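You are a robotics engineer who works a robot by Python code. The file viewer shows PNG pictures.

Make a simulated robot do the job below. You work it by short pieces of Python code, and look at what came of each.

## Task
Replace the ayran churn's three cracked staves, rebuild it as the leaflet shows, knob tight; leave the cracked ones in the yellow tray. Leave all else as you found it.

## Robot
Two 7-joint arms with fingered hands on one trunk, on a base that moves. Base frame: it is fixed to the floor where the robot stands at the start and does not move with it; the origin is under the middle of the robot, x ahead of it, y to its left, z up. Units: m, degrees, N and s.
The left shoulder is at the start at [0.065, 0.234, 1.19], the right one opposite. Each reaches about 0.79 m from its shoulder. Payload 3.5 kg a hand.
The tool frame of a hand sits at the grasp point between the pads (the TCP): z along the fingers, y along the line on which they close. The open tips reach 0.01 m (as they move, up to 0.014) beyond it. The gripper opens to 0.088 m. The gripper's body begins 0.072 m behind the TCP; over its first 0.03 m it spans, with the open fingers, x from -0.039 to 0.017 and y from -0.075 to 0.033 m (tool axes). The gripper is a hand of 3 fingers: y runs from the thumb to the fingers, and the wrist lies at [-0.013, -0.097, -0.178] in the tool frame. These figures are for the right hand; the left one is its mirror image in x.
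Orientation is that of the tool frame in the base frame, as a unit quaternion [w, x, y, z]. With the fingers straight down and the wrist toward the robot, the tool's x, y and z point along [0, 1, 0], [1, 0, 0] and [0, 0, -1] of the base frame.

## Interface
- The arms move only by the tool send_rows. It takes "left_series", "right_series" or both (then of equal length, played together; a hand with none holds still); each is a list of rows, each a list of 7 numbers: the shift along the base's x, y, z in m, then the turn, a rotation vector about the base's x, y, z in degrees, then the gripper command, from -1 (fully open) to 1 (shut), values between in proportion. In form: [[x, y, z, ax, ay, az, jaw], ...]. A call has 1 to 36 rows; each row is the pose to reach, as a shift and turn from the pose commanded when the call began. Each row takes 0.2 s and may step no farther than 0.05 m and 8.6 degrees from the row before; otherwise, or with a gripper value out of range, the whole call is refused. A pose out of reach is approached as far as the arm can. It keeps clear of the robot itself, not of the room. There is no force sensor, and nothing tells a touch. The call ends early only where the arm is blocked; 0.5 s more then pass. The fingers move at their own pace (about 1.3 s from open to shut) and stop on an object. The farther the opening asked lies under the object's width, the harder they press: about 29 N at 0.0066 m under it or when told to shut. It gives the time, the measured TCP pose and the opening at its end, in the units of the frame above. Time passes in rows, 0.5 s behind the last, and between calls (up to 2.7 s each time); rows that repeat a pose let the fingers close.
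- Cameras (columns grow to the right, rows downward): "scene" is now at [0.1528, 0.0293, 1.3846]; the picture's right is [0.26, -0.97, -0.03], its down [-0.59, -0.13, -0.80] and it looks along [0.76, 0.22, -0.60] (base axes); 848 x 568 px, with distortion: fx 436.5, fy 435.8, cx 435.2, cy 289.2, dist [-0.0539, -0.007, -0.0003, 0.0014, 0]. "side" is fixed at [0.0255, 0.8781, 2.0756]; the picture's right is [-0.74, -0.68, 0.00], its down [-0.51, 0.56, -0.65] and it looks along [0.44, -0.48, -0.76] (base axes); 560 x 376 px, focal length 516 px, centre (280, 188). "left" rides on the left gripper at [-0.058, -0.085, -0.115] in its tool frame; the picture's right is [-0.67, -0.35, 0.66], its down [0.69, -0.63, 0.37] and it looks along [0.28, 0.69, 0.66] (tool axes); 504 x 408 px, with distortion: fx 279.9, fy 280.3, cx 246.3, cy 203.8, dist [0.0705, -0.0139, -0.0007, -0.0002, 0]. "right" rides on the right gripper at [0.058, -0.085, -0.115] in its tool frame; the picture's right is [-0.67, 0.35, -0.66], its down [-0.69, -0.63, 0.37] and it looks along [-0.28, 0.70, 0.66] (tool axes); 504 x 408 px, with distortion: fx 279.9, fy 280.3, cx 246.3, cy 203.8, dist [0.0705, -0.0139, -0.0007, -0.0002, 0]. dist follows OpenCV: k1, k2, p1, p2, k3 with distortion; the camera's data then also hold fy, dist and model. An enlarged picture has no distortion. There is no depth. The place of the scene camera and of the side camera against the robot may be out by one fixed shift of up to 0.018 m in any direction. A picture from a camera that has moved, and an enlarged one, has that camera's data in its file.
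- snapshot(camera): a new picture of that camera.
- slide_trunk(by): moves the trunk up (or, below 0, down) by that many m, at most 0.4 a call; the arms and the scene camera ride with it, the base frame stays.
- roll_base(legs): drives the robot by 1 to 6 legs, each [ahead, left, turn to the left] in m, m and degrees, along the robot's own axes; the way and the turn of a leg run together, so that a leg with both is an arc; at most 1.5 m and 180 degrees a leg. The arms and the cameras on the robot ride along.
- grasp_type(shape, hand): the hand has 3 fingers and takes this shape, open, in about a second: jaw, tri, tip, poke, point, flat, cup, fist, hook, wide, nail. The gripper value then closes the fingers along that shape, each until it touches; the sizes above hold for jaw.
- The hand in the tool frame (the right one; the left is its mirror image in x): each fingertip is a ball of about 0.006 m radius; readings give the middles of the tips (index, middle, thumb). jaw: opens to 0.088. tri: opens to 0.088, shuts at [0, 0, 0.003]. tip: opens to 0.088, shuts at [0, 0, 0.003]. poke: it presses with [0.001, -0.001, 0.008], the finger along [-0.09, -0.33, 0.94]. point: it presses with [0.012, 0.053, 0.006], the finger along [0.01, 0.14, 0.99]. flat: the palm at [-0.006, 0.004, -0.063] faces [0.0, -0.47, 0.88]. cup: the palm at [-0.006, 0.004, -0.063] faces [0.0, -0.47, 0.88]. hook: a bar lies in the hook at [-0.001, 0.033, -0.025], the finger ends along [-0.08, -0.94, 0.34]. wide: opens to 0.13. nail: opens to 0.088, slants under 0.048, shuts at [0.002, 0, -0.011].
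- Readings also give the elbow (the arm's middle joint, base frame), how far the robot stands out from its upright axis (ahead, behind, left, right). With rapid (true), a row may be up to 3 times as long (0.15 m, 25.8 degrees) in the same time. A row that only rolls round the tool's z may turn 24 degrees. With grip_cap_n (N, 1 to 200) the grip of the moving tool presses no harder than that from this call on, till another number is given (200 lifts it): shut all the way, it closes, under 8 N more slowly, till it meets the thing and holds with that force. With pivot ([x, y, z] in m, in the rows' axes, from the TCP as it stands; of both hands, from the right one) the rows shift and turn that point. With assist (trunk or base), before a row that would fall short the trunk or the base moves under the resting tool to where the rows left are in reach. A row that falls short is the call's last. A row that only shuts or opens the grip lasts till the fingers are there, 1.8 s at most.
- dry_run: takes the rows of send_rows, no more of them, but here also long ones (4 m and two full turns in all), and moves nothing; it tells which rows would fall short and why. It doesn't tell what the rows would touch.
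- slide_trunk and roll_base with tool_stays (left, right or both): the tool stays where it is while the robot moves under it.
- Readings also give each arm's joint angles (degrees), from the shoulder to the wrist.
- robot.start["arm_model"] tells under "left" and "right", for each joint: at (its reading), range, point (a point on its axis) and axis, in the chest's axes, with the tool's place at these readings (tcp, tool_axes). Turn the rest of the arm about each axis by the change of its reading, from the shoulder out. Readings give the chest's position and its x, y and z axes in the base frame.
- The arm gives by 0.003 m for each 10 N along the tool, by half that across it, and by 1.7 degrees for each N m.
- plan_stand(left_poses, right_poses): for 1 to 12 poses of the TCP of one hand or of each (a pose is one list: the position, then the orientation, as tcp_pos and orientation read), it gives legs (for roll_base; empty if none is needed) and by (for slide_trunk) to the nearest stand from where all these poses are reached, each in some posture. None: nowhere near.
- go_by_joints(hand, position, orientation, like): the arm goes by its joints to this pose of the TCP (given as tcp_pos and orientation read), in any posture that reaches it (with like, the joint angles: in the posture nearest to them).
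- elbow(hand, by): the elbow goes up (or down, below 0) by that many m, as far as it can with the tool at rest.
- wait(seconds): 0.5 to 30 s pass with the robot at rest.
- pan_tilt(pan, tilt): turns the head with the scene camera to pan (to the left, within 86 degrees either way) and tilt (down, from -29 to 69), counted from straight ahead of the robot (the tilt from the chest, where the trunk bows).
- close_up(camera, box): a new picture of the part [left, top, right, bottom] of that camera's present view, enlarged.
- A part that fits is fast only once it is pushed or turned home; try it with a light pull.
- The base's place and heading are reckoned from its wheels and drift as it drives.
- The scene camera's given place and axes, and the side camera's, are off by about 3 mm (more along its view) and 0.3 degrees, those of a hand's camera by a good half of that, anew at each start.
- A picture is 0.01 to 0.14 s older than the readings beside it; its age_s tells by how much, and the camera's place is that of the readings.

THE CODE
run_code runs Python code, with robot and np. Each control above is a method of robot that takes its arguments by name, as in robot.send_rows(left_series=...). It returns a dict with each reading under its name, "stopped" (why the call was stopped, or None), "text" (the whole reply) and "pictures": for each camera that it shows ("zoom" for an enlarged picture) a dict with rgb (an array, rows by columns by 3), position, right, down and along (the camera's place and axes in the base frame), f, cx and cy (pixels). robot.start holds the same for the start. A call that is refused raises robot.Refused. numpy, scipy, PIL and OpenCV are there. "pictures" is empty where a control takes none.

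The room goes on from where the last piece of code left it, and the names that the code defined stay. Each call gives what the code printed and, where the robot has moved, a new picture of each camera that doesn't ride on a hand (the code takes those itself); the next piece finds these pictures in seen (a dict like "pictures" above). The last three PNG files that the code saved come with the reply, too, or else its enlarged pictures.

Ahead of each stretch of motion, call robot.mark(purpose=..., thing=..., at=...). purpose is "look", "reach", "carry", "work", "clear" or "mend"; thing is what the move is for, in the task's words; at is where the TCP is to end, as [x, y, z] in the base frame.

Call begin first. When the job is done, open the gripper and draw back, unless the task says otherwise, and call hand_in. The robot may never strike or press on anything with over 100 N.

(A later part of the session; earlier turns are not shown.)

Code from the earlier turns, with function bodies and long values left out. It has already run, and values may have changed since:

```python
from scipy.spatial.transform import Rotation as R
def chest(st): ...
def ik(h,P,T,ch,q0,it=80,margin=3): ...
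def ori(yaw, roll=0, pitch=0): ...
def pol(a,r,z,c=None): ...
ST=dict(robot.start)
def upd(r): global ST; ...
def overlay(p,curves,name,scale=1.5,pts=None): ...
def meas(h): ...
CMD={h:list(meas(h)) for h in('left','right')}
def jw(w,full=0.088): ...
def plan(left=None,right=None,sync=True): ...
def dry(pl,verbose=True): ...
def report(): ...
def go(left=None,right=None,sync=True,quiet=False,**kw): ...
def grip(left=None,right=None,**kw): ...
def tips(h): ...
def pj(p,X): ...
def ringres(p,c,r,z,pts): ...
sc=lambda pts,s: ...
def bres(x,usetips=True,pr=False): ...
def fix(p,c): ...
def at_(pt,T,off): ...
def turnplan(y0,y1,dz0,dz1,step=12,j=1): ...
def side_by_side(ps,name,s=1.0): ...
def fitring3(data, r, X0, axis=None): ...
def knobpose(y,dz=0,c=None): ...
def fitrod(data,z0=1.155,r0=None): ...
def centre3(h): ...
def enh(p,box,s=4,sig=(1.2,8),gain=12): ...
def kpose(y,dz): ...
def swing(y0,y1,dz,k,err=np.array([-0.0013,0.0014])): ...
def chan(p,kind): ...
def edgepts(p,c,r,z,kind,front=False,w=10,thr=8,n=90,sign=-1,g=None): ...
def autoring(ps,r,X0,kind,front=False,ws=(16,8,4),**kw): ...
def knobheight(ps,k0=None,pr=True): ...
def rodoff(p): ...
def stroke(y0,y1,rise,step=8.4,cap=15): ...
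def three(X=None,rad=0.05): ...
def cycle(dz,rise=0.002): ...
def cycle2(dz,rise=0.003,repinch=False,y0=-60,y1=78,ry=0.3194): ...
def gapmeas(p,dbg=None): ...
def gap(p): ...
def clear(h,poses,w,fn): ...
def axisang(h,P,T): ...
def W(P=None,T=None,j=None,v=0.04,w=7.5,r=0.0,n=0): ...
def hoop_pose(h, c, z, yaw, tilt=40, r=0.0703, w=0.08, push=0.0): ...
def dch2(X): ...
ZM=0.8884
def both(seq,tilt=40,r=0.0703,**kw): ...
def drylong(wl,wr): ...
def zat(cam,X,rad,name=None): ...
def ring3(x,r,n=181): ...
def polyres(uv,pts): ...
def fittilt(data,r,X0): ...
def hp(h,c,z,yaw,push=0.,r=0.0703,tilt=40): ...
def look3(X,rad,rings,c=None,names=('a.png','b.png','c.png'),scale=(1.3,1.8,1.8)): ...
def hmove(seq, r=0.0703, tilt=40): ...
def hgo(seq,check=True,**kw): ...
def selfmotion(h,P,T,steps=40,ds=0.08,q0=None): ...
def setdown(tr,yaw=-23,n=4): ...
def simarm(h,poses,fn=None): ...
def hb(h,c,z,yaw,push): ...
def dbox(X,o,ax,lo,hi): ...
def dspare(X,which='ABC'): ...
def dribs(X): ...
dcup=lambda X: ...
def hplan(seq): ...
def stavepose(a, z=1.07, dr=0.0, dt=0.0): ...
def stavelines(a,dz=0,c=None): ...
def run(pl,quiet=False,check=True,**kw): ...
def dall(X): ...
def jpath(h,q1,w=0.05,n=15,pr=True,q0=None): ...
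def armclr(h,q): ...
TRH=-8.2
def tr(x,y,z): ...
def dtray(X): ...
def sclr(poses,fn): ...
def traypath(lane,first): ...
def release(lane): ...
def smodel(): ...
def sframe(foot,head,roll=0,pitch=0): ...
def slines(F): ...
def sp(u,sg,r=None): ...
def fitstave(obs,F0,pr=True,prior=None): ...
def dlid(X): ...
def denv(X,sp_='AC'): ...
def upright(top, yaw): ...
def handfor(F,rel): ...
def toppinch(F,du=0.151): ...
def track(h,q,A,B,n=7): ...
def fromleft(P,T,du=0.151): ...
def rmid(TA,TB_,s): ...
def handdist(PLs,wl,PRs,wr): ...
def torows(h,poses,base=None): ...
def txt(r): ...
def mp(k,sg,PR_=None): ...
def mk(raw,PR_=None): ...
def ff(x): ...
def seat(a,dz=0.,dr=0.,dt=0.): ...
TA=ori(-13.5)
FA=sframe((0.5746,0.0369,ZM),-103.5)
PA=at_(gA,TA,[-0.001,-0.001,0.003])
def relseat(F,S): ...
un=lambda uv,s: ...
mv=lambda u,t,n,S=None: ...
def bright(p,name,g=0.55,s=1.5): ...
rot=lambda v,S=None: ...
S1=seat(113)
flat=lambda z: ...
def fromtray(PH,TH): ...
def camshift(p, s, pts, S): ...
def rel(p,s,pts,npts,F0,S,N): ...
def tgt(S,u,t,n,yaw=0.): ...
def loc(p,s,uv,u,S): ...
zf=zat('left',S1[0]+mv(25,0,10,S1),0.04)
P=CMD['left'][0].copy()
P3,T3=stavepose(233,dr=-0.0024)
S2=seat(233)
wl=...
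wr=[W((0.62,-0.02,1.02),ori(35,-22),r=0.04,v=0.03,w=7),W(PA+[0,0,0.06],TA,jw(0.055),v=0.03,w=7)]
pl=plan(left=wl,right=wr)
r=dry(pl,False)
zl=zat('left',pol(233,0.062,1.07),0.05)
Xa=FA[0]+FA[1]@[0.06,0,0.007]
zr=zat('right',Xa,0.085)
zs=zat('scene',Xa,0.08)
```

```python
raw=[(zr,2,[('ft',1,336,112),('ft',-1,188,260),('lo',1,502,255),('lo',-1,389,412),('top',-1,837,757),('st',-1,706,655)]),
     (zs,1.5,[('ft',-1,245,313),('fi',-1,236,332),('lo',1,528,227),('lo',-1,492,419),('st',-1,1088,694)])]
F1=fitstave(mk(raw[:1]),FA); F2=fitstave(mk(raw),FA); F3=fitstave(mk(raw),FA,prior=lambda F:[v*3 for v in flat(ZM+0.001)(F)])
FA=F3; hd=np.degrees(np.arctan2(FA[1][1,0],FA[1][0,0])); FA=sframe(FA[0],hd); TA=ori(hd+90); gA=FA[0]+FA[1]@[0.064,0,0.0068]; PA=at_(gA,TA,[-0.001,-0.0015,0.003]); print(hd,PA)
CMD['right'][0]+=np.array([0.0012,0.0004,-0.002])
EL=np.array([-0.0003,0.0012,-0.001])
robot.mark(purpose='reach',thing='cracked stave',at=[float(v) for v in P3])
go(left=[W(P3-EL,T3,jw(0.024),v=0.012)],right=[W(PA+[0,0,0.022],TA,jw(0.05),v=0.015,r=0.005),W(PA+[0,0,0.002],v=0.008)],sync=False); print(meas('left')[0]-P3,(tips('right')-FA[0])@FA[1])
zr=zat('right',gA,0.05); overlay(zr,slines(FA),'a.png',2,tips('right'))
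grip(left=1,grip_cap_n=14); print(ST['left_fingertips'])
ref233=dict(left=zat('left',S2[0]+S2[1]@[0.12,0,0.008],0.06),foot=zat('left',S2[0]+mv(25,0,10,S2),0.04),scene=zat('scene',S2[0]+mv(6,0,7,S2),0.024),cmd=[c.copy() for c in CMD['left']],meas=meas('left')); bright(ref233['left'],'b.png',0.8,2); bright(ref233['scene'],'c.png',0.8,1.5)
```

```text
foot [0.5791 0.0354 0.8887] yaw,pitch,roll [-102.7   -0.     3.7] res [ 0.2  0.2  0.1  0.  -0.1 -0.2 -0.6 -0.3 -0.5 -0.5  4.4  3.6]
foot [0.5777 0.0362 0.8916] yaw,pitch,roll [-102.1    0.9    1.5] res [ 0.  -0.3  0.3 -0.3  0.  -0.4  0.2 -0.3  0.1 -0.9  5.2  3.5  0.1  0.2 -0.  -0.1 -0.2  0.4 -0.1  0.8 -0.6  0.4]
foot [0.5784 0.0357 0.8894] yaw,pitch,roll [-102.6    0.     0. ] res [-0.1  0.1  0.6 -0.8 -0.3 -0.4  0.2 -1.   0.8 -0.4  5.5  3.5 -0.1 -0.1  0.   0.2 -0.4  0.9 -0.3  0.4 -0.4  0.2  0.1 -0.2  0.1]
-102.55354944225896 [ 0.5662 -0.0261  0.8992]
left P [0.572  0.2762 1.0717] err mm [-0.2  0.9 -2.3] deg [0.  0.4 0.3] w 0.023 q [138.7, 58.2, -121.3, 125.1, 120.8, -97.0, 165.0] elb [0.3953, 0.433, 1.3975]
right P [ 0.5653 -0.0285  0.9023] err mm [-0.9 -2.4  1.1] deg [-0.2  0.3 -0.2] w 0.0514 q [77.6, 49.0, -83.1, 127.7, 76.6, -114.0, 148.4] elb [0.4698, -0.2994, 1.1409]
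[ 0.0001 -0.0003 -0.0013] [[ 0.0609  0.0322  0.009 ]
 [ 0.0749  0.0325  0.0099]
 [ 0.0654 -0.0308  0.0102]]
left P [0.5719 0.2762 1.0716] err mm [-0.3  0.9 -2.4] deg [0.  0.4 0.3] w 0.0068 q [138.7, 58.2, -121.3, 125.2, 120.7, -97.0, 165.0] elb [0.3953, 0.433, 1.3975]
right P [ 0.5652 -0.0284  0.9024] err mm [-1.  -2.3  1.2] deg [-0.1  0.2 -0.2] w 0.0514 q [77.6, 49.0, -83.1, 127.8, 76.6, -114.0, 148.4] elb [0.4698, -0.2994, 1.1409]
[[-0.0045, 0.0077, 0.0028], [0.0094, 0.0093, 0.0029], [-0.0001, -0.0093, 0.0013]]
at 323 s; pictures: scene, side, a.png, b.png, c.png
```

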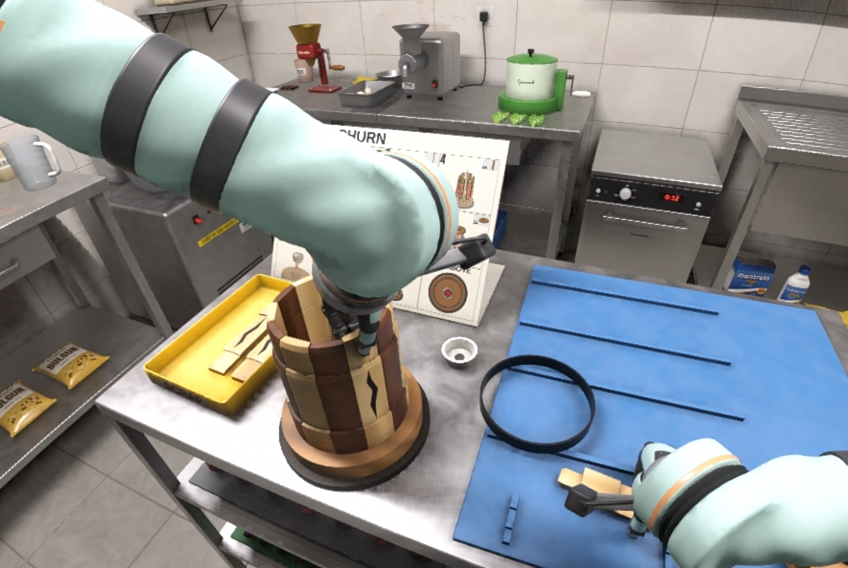

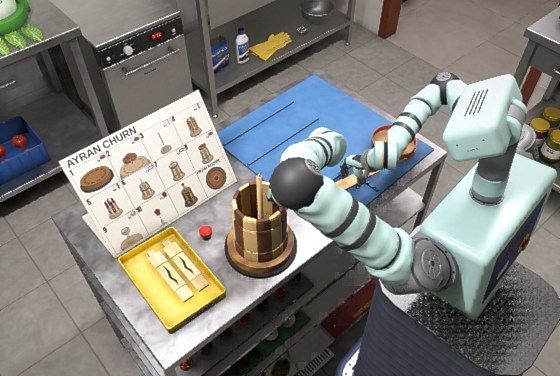

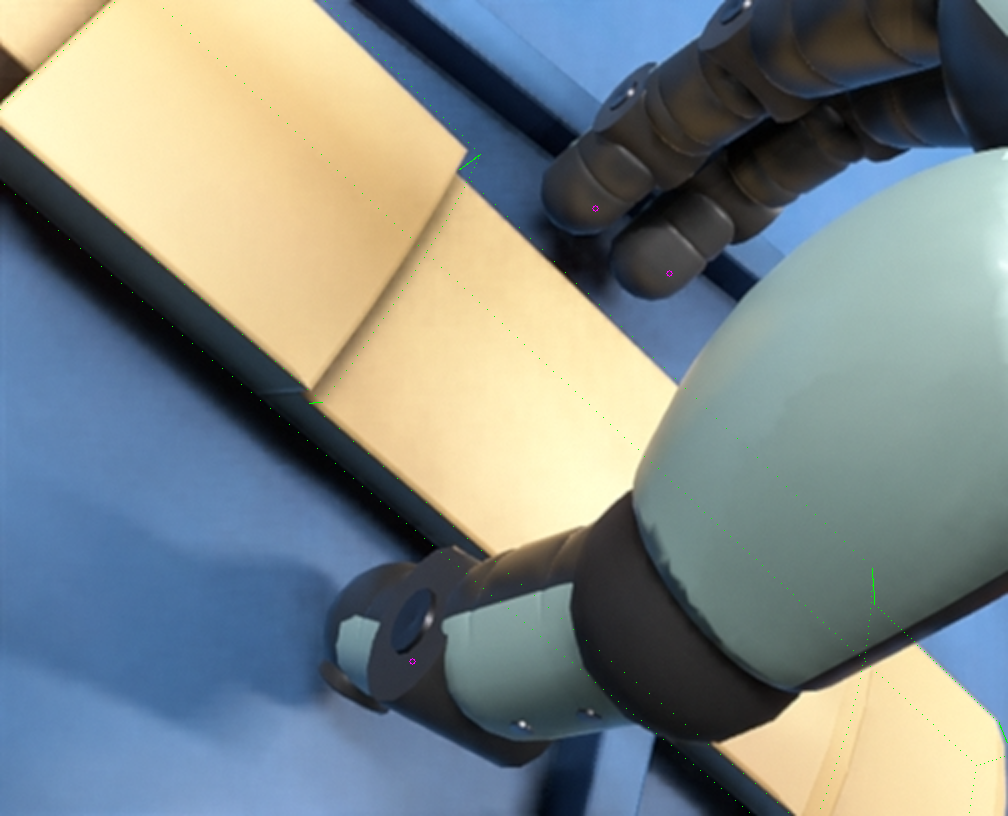

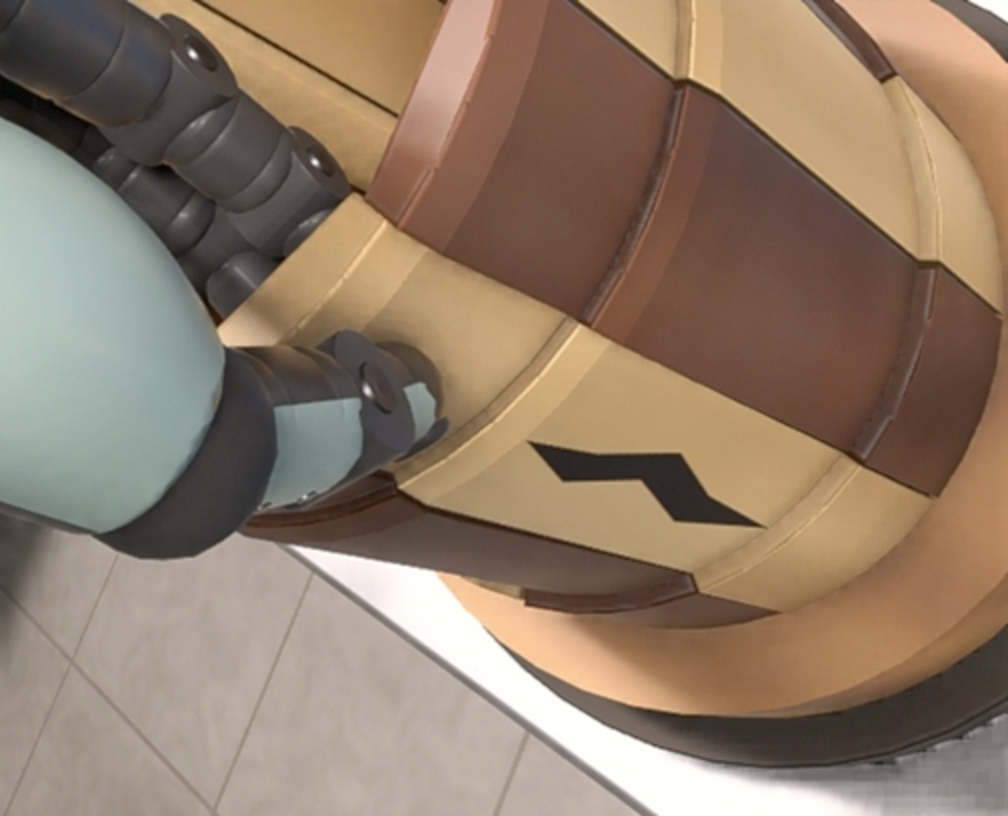

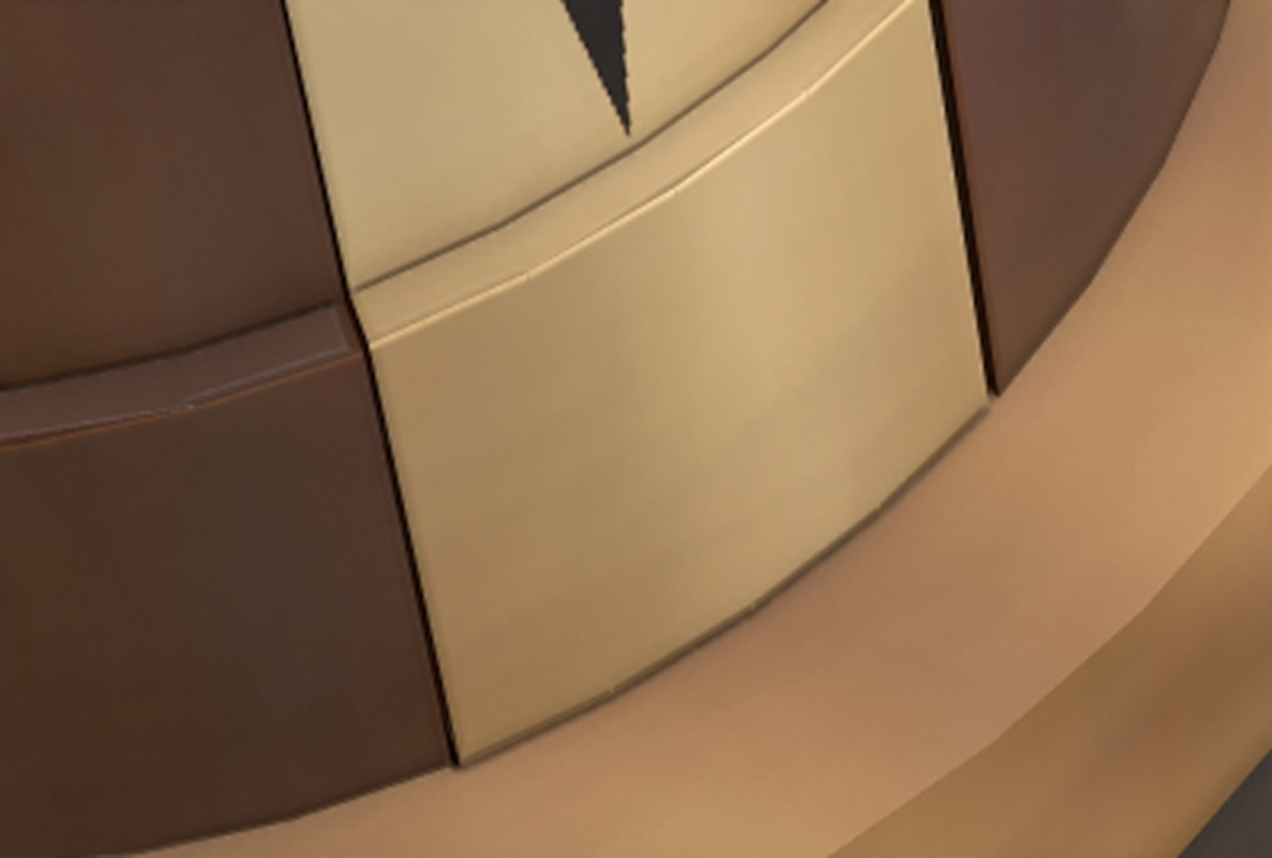

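```python
P=CMD['left'][0].copy(); T=CMD['left'][1]
first=[W(P+[0,0,0.008],v=0.004),W(P+[0,0,0.031],v=0.009,r=0.003),W(P+[0,0,0.039]-T[:,1]*0.026,v=0.012,r=0.006),W(pol(203,0.088,1.125),ori(23,0,-3),v=0.03,w=8,r=0.02),W(pol(170,0.087,1.128),ori(-10,0,-4),v=0.03,w=8,r=0.02),W((0.527,0.405,1.122),ori(-42,0,-5),r=0.03,v=0.03,w=8)]
pl=plan(left=traypath(0.043,first)); r=dry(pl,False)
print(len(pl['left']),txt(r),simarm('left',pl['left'])); print(sclr(pl['left'],dch2)); print(sclr(pl['left'],dtray))
pl2=plan(left=traypath(0.043,first)+release(0.043)); print(simarm('left',pl2['left']),txt(dry(pl2,False)))
```

```text
42 ['left hand would fall short: row 35 (row 35: joint 7 at its end (1 is at the shoulder); short by 0.01 m and 2.0 degrees; another posture of the arm reaches the last pose; with assist the robot looks for a place from which the rows are in reach)'] (0.119, array([  14.,   93.,  -24.,   94.,  104.,  -43., -171.]))
[-0.017, -0.017, -0.017, -0.015, -0.011, -0.002, 0.007, 0.009, 0.012, 0.015, 0.016, 0.016, 0.016, 0.017, 0.019, 0.022, 0.028, 0.036, 0.044, 0.054, 0.064, 0.076, 0.088, 0.101, 0.112, 0.124, 0.135, 0.142, 0.145, 0.148, 0.149, 0.148, 0.148, 0.15, 0.152, 0.155, 0.16, 0.169, 0.172, 0.176, 0.178, 0.177]
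[0.203, 0.203, 0.204, 0.205, 0.21, 0.221, 0.228, 0.223, 0.216, 0.209, 0.2, 0.19, 0.179, 0.168, 0.156, 0.139, 0.122, 0.104, 0.087, 0.064, 0.044, 0.031, 0.028, 0.028, 0.027, 0.027, 0.03, 0.029, 0.023, 0.018, 0.015, 0.013, 0.012, 0.012, 0.014, 0.019, 0.025, 0.019, 0.014, 0.012, 0.006, 0.0]
(0.119, array([  47.,   90.,  -39.,   84.,  125., -101., -140.])) ['every row is in reach']
at 323 s; pictures: scene, side
```

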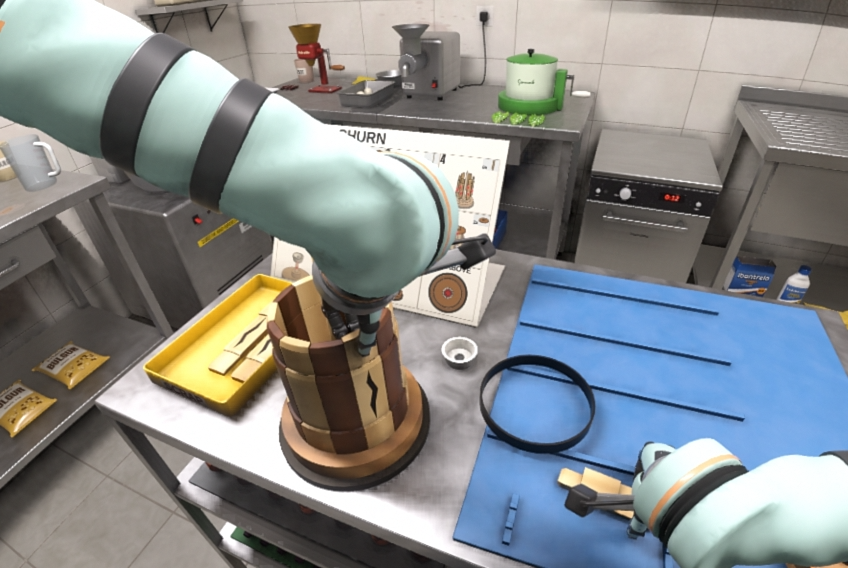

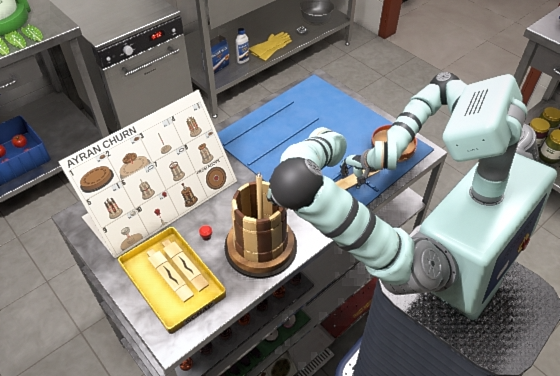

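```python
tw=lambda T,f:T@R.from_euler('z',-f,degrees=True).as_matrix()
def traypath3(lane,first,f):
    Tl=tw(ori(TRH+180,0,-72),f); tip=tr(0.106,lane,0.889)-Tl@np.array([0,0.001,0.176]); T3=tw(ori(-172,0,-60),f)
    return first+[W(tr(-0.10,lane*0.6-0.045,1.10),ori(-105,0,-26),r=0.04,w=8),W(tr(0.095,lane,0.93)-T3[:,2]*0.176,T3,r=0.02,w=8),W(tip+[0,0,0.008],Tl,v=0.02,w=6),W(tip,Tl,v=0.006)]
def release3(lane,f):
    Tr=tw(ori(TRH+180,0,-48),f*0.5); off=np.array([0,0.0285,0.003]); j=jw(0.045)
    return [W(None,None,jw(0.025),n=2),W(at_(tr(-0.073,lane,0.9075),Tr,off),Tr,j,v=0.01,w=6,r=0.004),W(at_(tr(-0.092,lane,0.914),Tr,off),v=0.01,r=0.008),W(at_(tr(-0.10,lane,0.97),Tr,off),ori(TRH+180+15,0,-42),v=0.025)]
pl=plan(left=traypath3(0.045,first,14)); r=dry(pl,False)
print(len(pl['left']),txt(r),simarm('left',pl['left'])); print(sclr(pl['left'],dtray),clear('left',pl['left'],0.01,dtray))
if 'every row' in r['text']:
    robot.mark(purpose='work',thing='cracked stave',at=[float(v) for v in pl['left'][7][0]])
    run({'left':pl['left'][:8]}); print(ST['left_fingertips'])
    zs=zat('scene',pol(233,0.07,1.0),0.12,'a.png'); out233=zat('left',S2[0]+S2[1]@[0.10,0,0.02],0.065); bright(out233,'b.png',0.7,2)
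    rest=pl['left'][8:]
```

```text
41 ['left hand would fall short: row 34 (row 34: joint 7 at its end (1 is at the shoulder); short by 0.007 m and 2.0 degrees; another posture of the arm reaches the last pose; with assist the robot looks for a place from which the rows are in reach)'] (0.119, array([   9.,   84.,  -10.,   87.,  116.,  -56., -171.]))
[0.203, 0.203, 0.204, 0.205, 0.21, 0.221, 0.228, 0.223, 0.216, 0.209, 0.2, 0.19, 0.179, 0.168, 0.156, 0.139, 0.122, 0.104, 0.087, 0.063, 0.042, 0.031, 0.028, 0.027, 0.027, 0.026, 0.029, 0.025, 0.018, 0.015, 0.013, 0.011, 0.012, 0.015, 0.021, 0.024, 0.02, 0.015, 0.011, 0.006, -0.0] 0.012
at 323 s; pictures: scene, side
```

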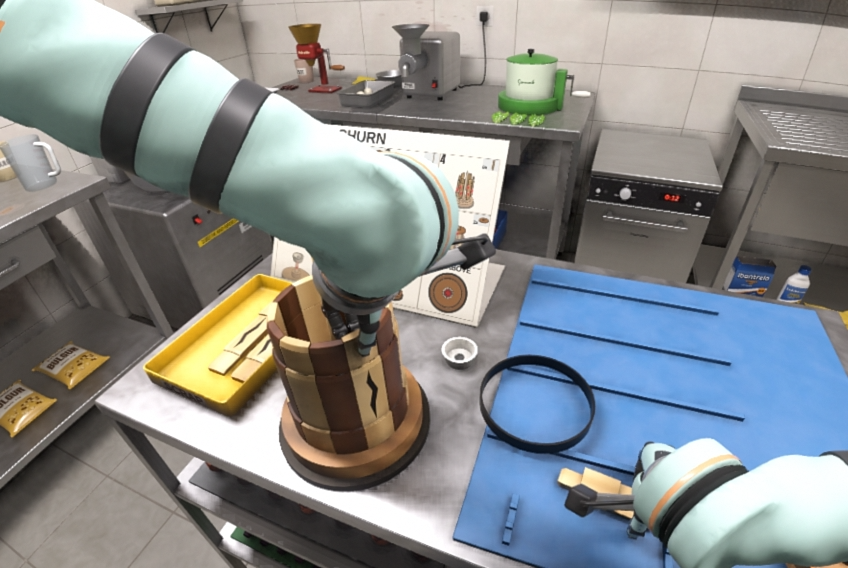

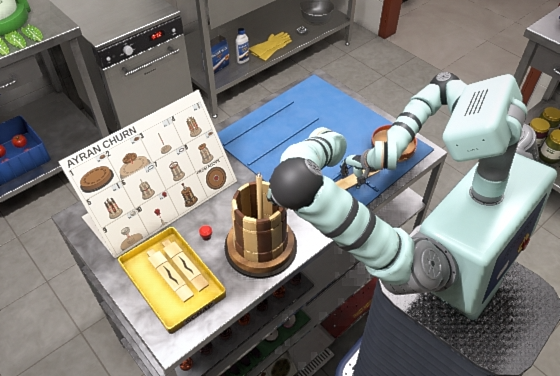

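```python
def traypath3(lane,first,f,dh=0,sl=18):
    Tl=tw(ori(TRH+180+dh,0,sl-90),f); tip=tr(0.106,lane+0.08*np.radians(dh),0.889)-Tl@np.array([0,0.001,0.176]); T3=tw(ori(-176+dh,0,-58),f)
    return first+[W(tr(-0.10,-0.04,1.10),ori(-112,0,-26),r=0.04,w=8),W(tr(0.095,lane,0.93)-T3[:,2]*0.176,T3,r=0.02,w=8),W(tip+[0,0,0.008],Tl,v=0.02,w=6),W(tip,Tl,v=0.006)]
def qtrace(h,poses):
    q=np.radians(ST[h+'_joint angles']); ch=chest(ST); o=[]
    for P_,T_,j in poses:
        q,e=ik(h,P_,T_,ch,q,margin=1); o.append(np.degrees(q))
    return np.array(o)
for f,dh,sl in((0,0,18),(-10,0,18),(-20,0,18),(0,5,18),(0,-5,18),(0,0,24),(-10,5,20)):
    pl=plan(left=traypath3(0.044,first,f,dh,sl)); Q=qtrace('left',pl['left']); print(f,dh,sl,np.round(Q[-1]),Q[:,6].min().round(),Q[:,4].max().round(),'every row' in dry(pl,False)['text'])
```

```text
0 0 18 [  13.   92.  -23.   93.  104.  -44. -171.] -171.0 158.0 True
-10 0 18 [  82.  101. -108.   99.   92.  -23. -167.] -167.0 158.0 True
-20 0 18 [  81.  101. -108.  102.   67.  -26. -149.] -151.0 158.0 True
0 5 18 [  83.  101. -108.   99.  100.  -24. -162.] -162.0 158.0 True
0 -5 18 [  15.   49.   25.   90.   90. -103. -171.] -171.0 158.0 False
0 0 24 [  41.   98.  -53.   92.  114.  -48. -171.] -171.0 158.0 True
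-10 5 20 [  84.  101. -107.  102.   84.  -31. -150.] -151.0 158.0 True
at 323 s; pictures: scene, side
```

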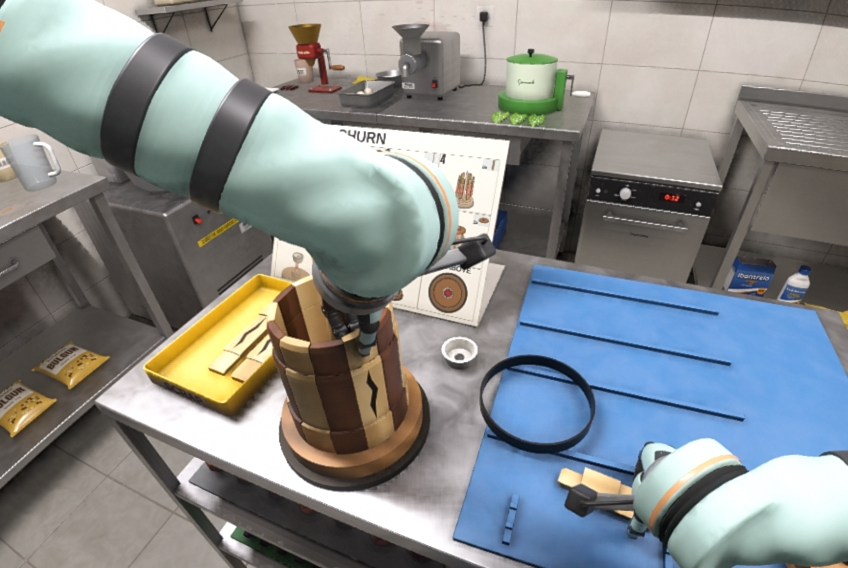

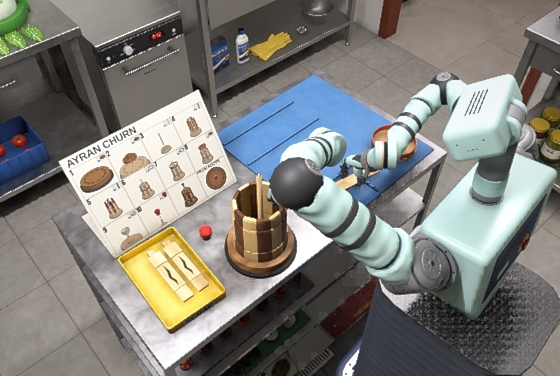

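```python
pl=plan(left=traypath3(0.046,first,-10,3,18)); Q=qtrace('left',pl['left']); print(len(Q),np.round(Q[-1]),sclr(pl['left'],dtray)[18:],clear('left',pl['left'],0.01,dtray))
robot.mark(purpose='work',thing='cracked stave',at=[float(v) for v in pl['left'][7][0]])
run({'left':pl['left'][:8]}); print(ST['left_fingertips'])
zs=zat('scene',pol(233,0.07,1.0),0.12,'a.png'); out233=zat('left',S2[0]+S2[1]@[0.10,0,0.02],0.065); bright(out233,'b.png',0.7,2)
rest=pl['left'][8:]
```

```text
43 [  82.  101. -108.  101.   83.  -25. -155.] [0.086, 0.065, 0.046, 0.032, 0.028, 0.028, 0.027, 0.027, 0.03, 0.038, 0.035, 0.03, 0.024, 0.021, 0.019, 0.019, 0.019, 0.021, 0.024, 0.024, 0.02, 0.014, 0.012, 0.006, 0.001] 0.012
left P [0.5475 0.2672 1.1143] err mm [ 0.   2.6 -2.2] deg [0.1 0.2 0.2] w 0.007 q [145.0, 63.7, -117.7, 129.4, 124.9, -98.8, 156.7] elb [0.3634, 0.4525, 1.4138]
right P [ 0.5654 -0.0284  0.9023] err mm [-0.8 -2.3  1.1] deg [-0.1  0.2 -0.2] w 0.0514 q [77.6, 49.0, -83.1, 127.7, 76.5, -114.0, 148.3] elb [0.4698, -0.2994, 1.1409]
[[-0.0045, 0.0077, 0.0028], [0.0094, 0.0093, 0.0029], [-0.0001, -0.0093, 0.0013]]
at 325 s; pictures: scene, side, a.png, b.png
```

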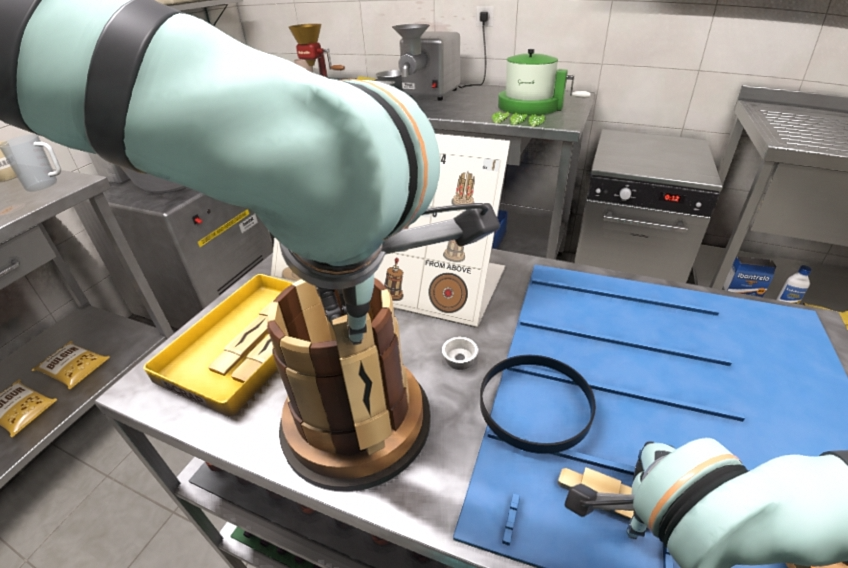

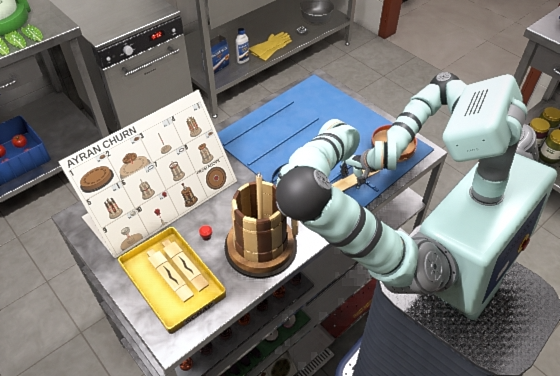

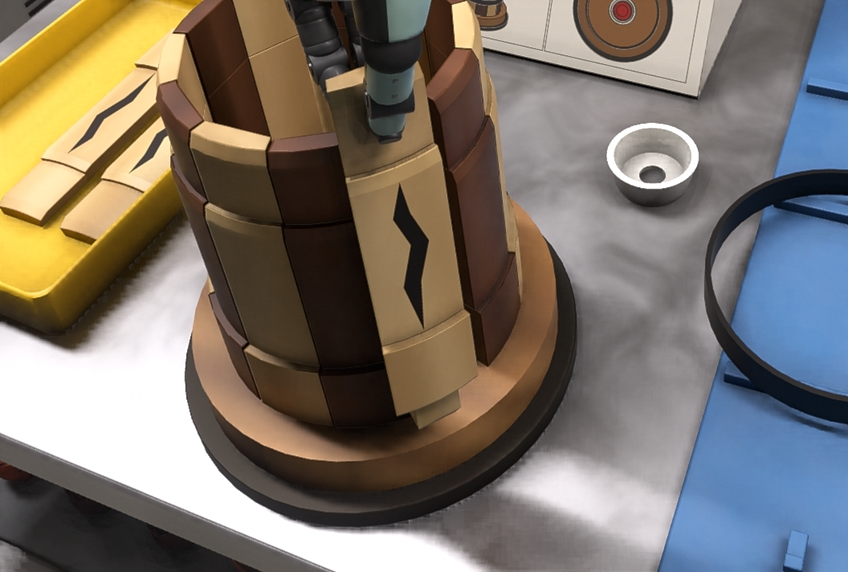

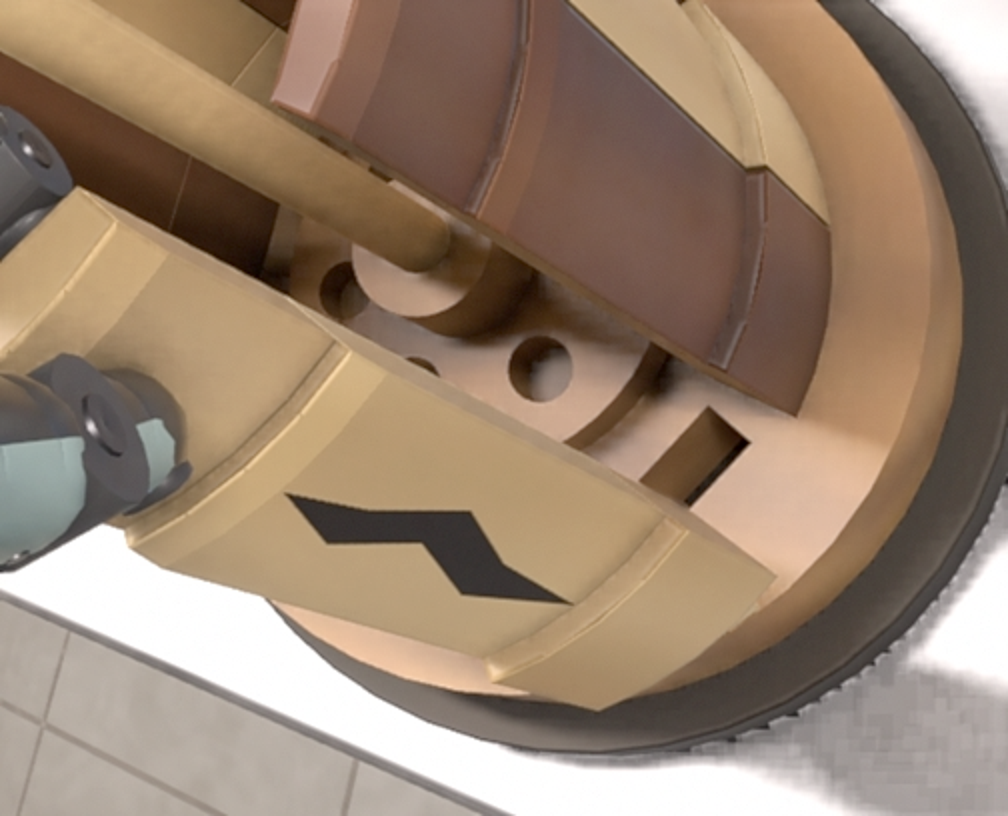

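```python
robot.mark(purpose='carry',thing='cracked stave to the yellow tray',at=[float(v) for v in rest[-1][0]])
run({'left':rest}); print(ST['left_fingertips'])
zd=zat('side',tr(-0.03,0,0.92),0.16,'c.png'); zs=zat('scene',tr(-0.02,0.02,0.91),0.11,'b.png')
zr=zat('right',gA,0.05); overlay(zr,slines(FA),'a.png',2,tips('right'))
def release3(lane,f):
    Tr=tw(ori(TRH+180+3,0,-48),f); off=np.array([0,0.0285,0.003]); j=jw(0.045)
    return [W(None,None,jw(0.025),n=2),W(at_(tr(-0.073,lane,0.9075),Tr,off),Tr,j,v=0.01,w=6,r=0.004),W(at_(tr(-0.092,lane,0.914),Tr,off),v=0.01,r=0.008),W(at_(tr(-0.10,lane,0.97),Tr,off),ori(TRH+180+15,0,-42),v=0.025)]
pl=plan(left=release3(0.043,-5)); print(txt(dry(pl,False)),np.round(qtrace('left',pl['left']))[:,6],[clear('left',[x],0.045*(1-x[2])/(1-jw(0.045)),dtray) for x in pl['left']])
```

```text
left P [0.6514 0.6065 0.9417] err mm [ 0.7  1.  -2.6] deg [-0.3  0.2  0. ] w 0.0057 q [78.0, 101.8, -102.7, 101.4, 83.0, -26.1, -153.8] elb [0.2677, 0.6049, 1.2461]
right P [ 0.5655 -0.0268  0.9031] err mm [-0.7 -0.7  1.9] deg [-0.2  0.1 -0.2] w 0.0514 q [77.5, 49.0, -83.1, 127.6, 76.3, -113.8, 148.1] elb [0.4646, -0.3007, 1.1377]
[[-0.0045, 0.0089, 0.0029], [0.0094, 0.0093, 0.0029], [0.0005, -0.0087, 0.0015]]
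['every row is in reach'] [-154. -154. -160. -163. -164. -164. -164. -164. -160. -152. -144.] [0.011, 0.008, 0.009, 0.011, 0.012, 0.015, 0.014, 0.009, 0.017, 0.034, 0.054]
at 333 s; pictures: scene, side, c.png, b.png, a.png
```

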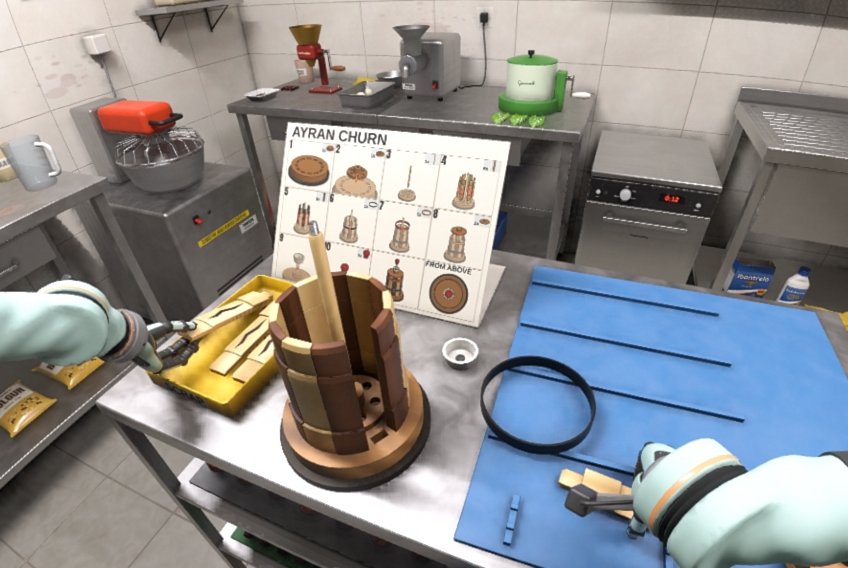

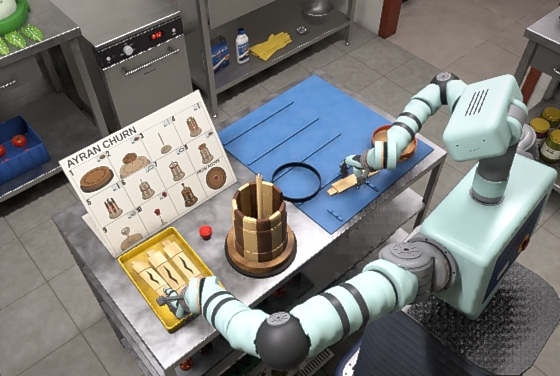

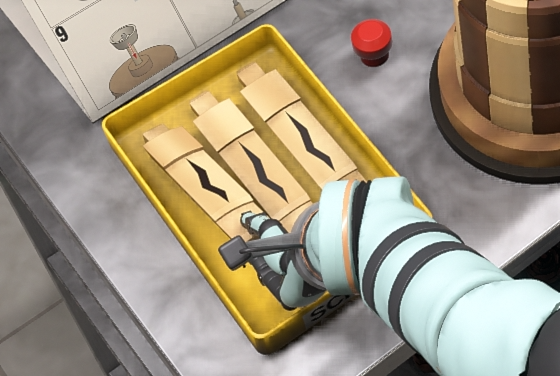

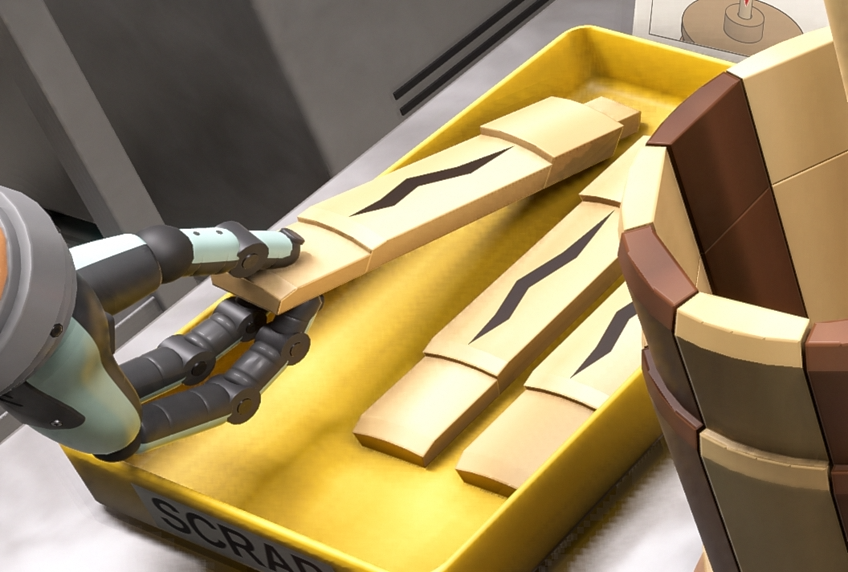

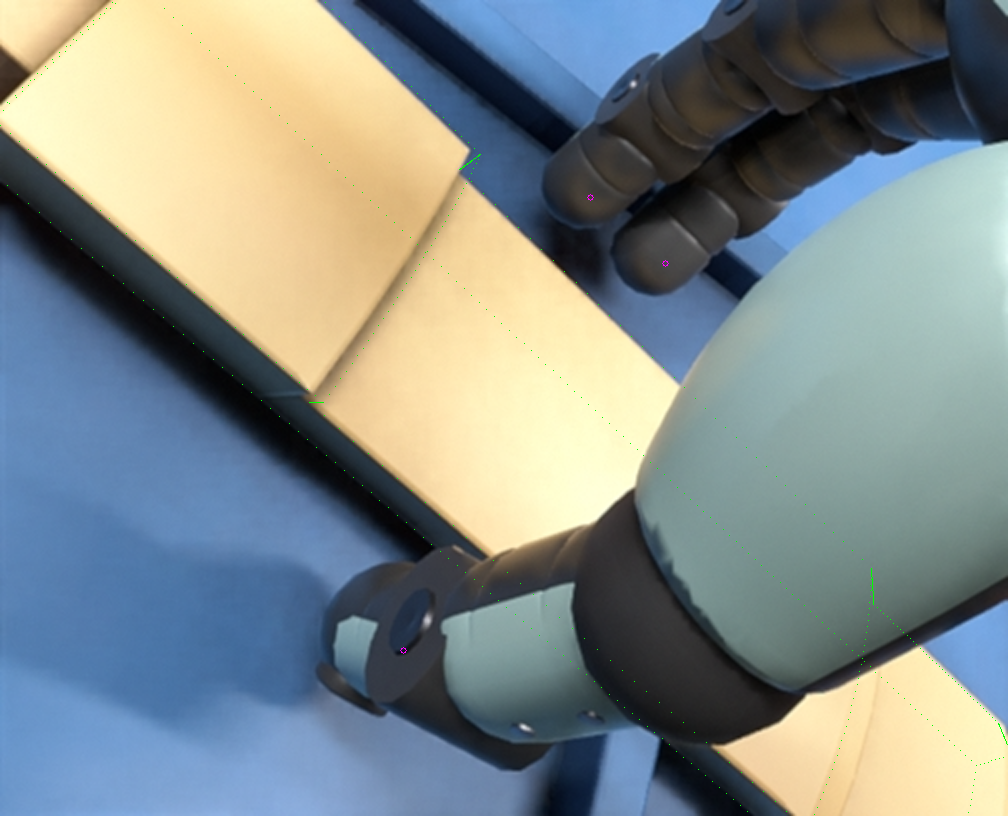

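```python
Fq=fitstave([(zr,2,[(mp('lo',1),(470,150)),(mp('lo',-1),(313,390)),(sp(.04,-1),(263,393)),(mp('ch',1),(997,718))])],FA,prior=lambda F:[F[1][2,0]*100,F[1][2,1]*100,*((F[0]-FA[0])*300)])
tp=(tips('right')-Fq[0])@Fq[1]; print(tp)
dt=np.clip(-(tp[:2,1].mean()+tp[2,1])/2+0.0012,-.002,.002); dn=np.clip(0.0068-tp[:,2].mean(),-0.0035,0); print(dt,dn)
Pr=CMD['right'][0]+Fq[1]@[0,dt,dn]
pl=plan(left=release3(0.043,-5),right=[W(Pr,None,jw(0.046),n=2),W(None,None,1,n=1)],sync=False)
robot.mark(purpose='clear',thing='cracked stave in the yellow tray',at=[float(v) for v in pl['left'][-1][0]])
run(pl,grip_cap_n=9); print(ST['right_fingertips'],(tips('right')-Fq[0])@Fq[1])
zr=zat('right',gA,0.05); overlay(zr,slines(Fq),'a.png',2,tips('right')); zs=zat('scene',tr(-0.0,0.0,0.91),0.13,'c.png')
```

```text
foot [0.579  0.0357 0.8902] yaw,pitch,roll [-102.4    0.1    0. ] res [-0.7  0.4 -0.  -0.1  0.3 -0.2  0.2  0.  -0.2  0.   0.2 -0.   0.2]
[[ 0.0594  0.0312  0.0092]
 [ 0.0734  0.0315  0.0101]
 [ 0.0637 -0.0318  0.0102]]
0.0014187649925585142 -0.003050286629083714
left P [0.6291 0.6105 0.9929] err mm [ 0.5  1.7 -0.2] deg [-0.4 -0.1 -0.2] w 0.0438 q [94.6, 95.5, -102.9, 86.7, 130.3, -80.7, -144.7] elb [0.3051, 0.5915, 1.2658]
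right P [ 0.5663 -0.0266  0.9009] err mm [-1.3 -0.2  2.7] deg [-0.2  0.3 -0.2] w 0.0284 q [76.6, 48.7, -83.4, 126.9, 75.0, -113.1, 147.5] elb [0.466, -0.3011, 1.1412]
[[0.0052, 0.0196, 0.0032], [-0.0085, 0.0206, 0.0028], [-0.0005, -0.0216, 0.0039]] [[ 0.0585  0.0206  0.0075]
 [ 0.0722  0.0215  0.008 ]
 [ 0.0639 -0.0207  0.007 ]]
at 336 s; pictures: scene, side, a.png, c.png
```

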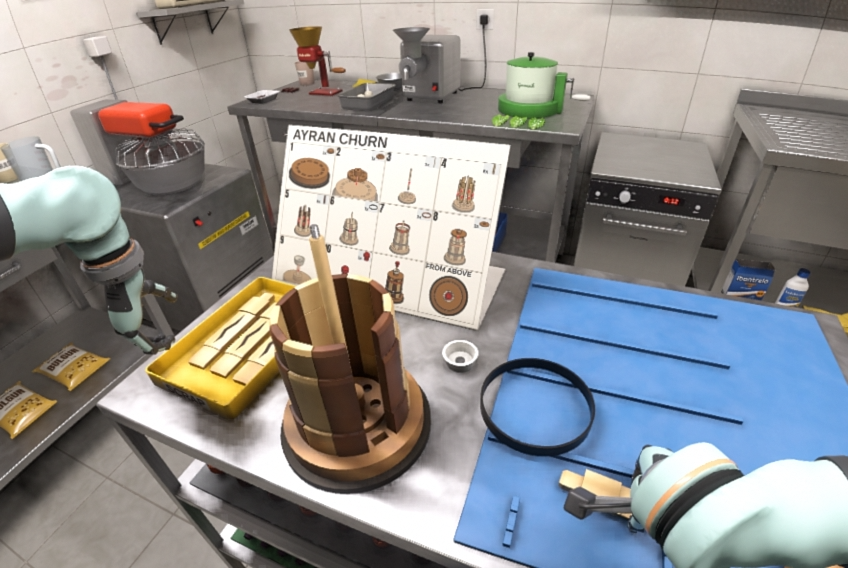

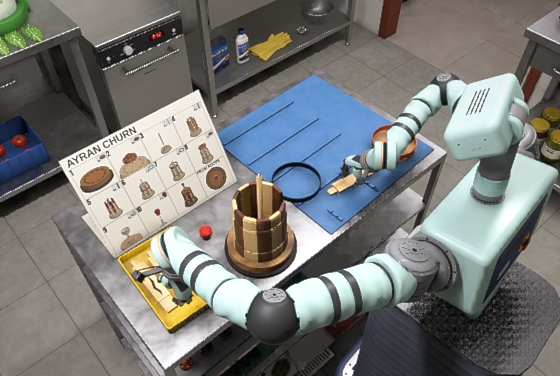

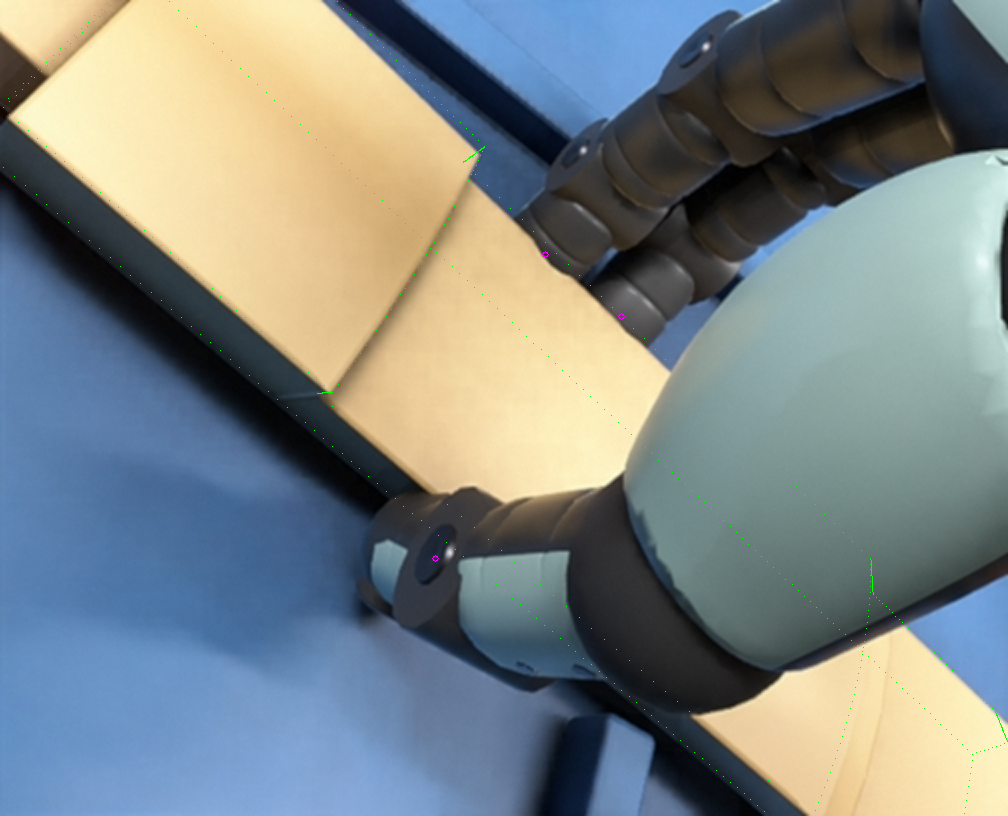

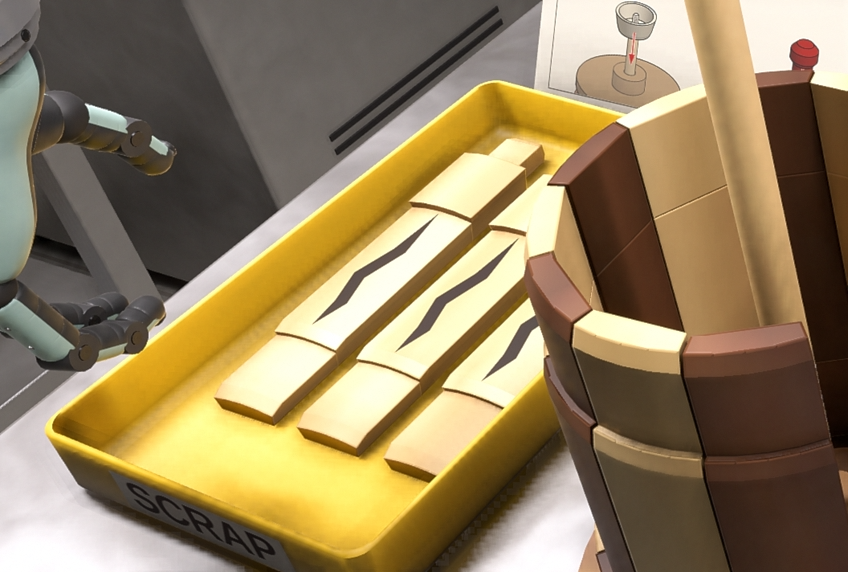

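```python
Pm,Tm=meas('right'); relR=(Tm.T@(Fq[0]-Pm),Tm.T@Fq[1]); P0,T0=CMD['right']
for top,yaw in(((0.70,0.15,1.175),10),((0.68,0.14,1.17),20)):
    FH=upright(top,yaw); PH,TH=toppinch(FH,0.150); PR,TR=handfor(FH,relR)
    wr=[W(P0+[0,0,0.012],v=0.006),W(P0+[0.005,0,0.05],rmid(T0,TR,0.05),v=0.02,w=4.5,r=0.02),W((0.66,0.02,1.03),rmid(T0,TR,0.5),r=0.05,v=0.02,w=7),W(PR,TR,v=0.02,w=7)]
    pl=plan(left=fromtray(PH,TH),right=wr,sync=False); r=dry(pl,False); Q=qtrace('right',pl['right'])
    print(len(pl['left']),txt(r),simarm('right',pl['right'],denv),simarm('left',pl['left'],denv),clear('right',pl['right'][3:],0.036,lambda X:denv(X,'')),clear('left',pl['left'],0.045,denv),np.round(Q[:,5]))
    print([round(float(denv(np.array([(p+T@relR[0])+T@relR[1]@[u,0,0.005] for u in(-.024,0,.08,.165)]),'').min()),3) for p,T,j in pl['right']])
```

```text
23 ['every row is in reach'] (0.132, array([ 114.,   33., -121.,  109.,  -11.,  -69.,   78.])) (0.157, array([ 155.,   34., -140.,   85.,  143.,  -57.,   79.])) 0.067 0.07 [-113. -113. -115. -117. -119. -120. -120. -120. -118. -116. -113. -110. -106. -103.  -99.  -96.  -92.  -89.  -85.  -81.  -77.  -73.  -69.]
[0.027, 0.027, 0.028, 0.034, 0.037, 0.037, 0.038, 0.04, 0.043, 0.046, 0.049, 0.051, 0.053, 0.054, 0.055, 0.056, 0.057, 0.058, 0.059, 0.062, 0.065, 0.069, 0.073]
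24 ['every row is in reach'] (0.124, array([ 113.,   39., -123.,  112.,  -30.,  -62.,   83.])) (0.155, array([ 159.,   29., -142.,   87.,  146.,  -61.,   92.])) 0.067 0.063 [-113. -113. -115. -117. -118. -119. -118. -117. -114. -110. -107. -103.  -99.  -95.  -91.  -87.  -84.  -80.  -77.  -73.  -69.  -66.  -62.  -62.]
[0.027, 0.027, 0.029, 0.035, 0.038, 0.039, 0.04, 0.042, 0.045, 0.048, 0.051, 0.053, 0.054, 0.055, 0.055, 0.055, 0.055, 0.056, 0.057, 0.059, 0.061, 0.064, 0.068, 0.068]
at 336 s; pictures: scene, side
```

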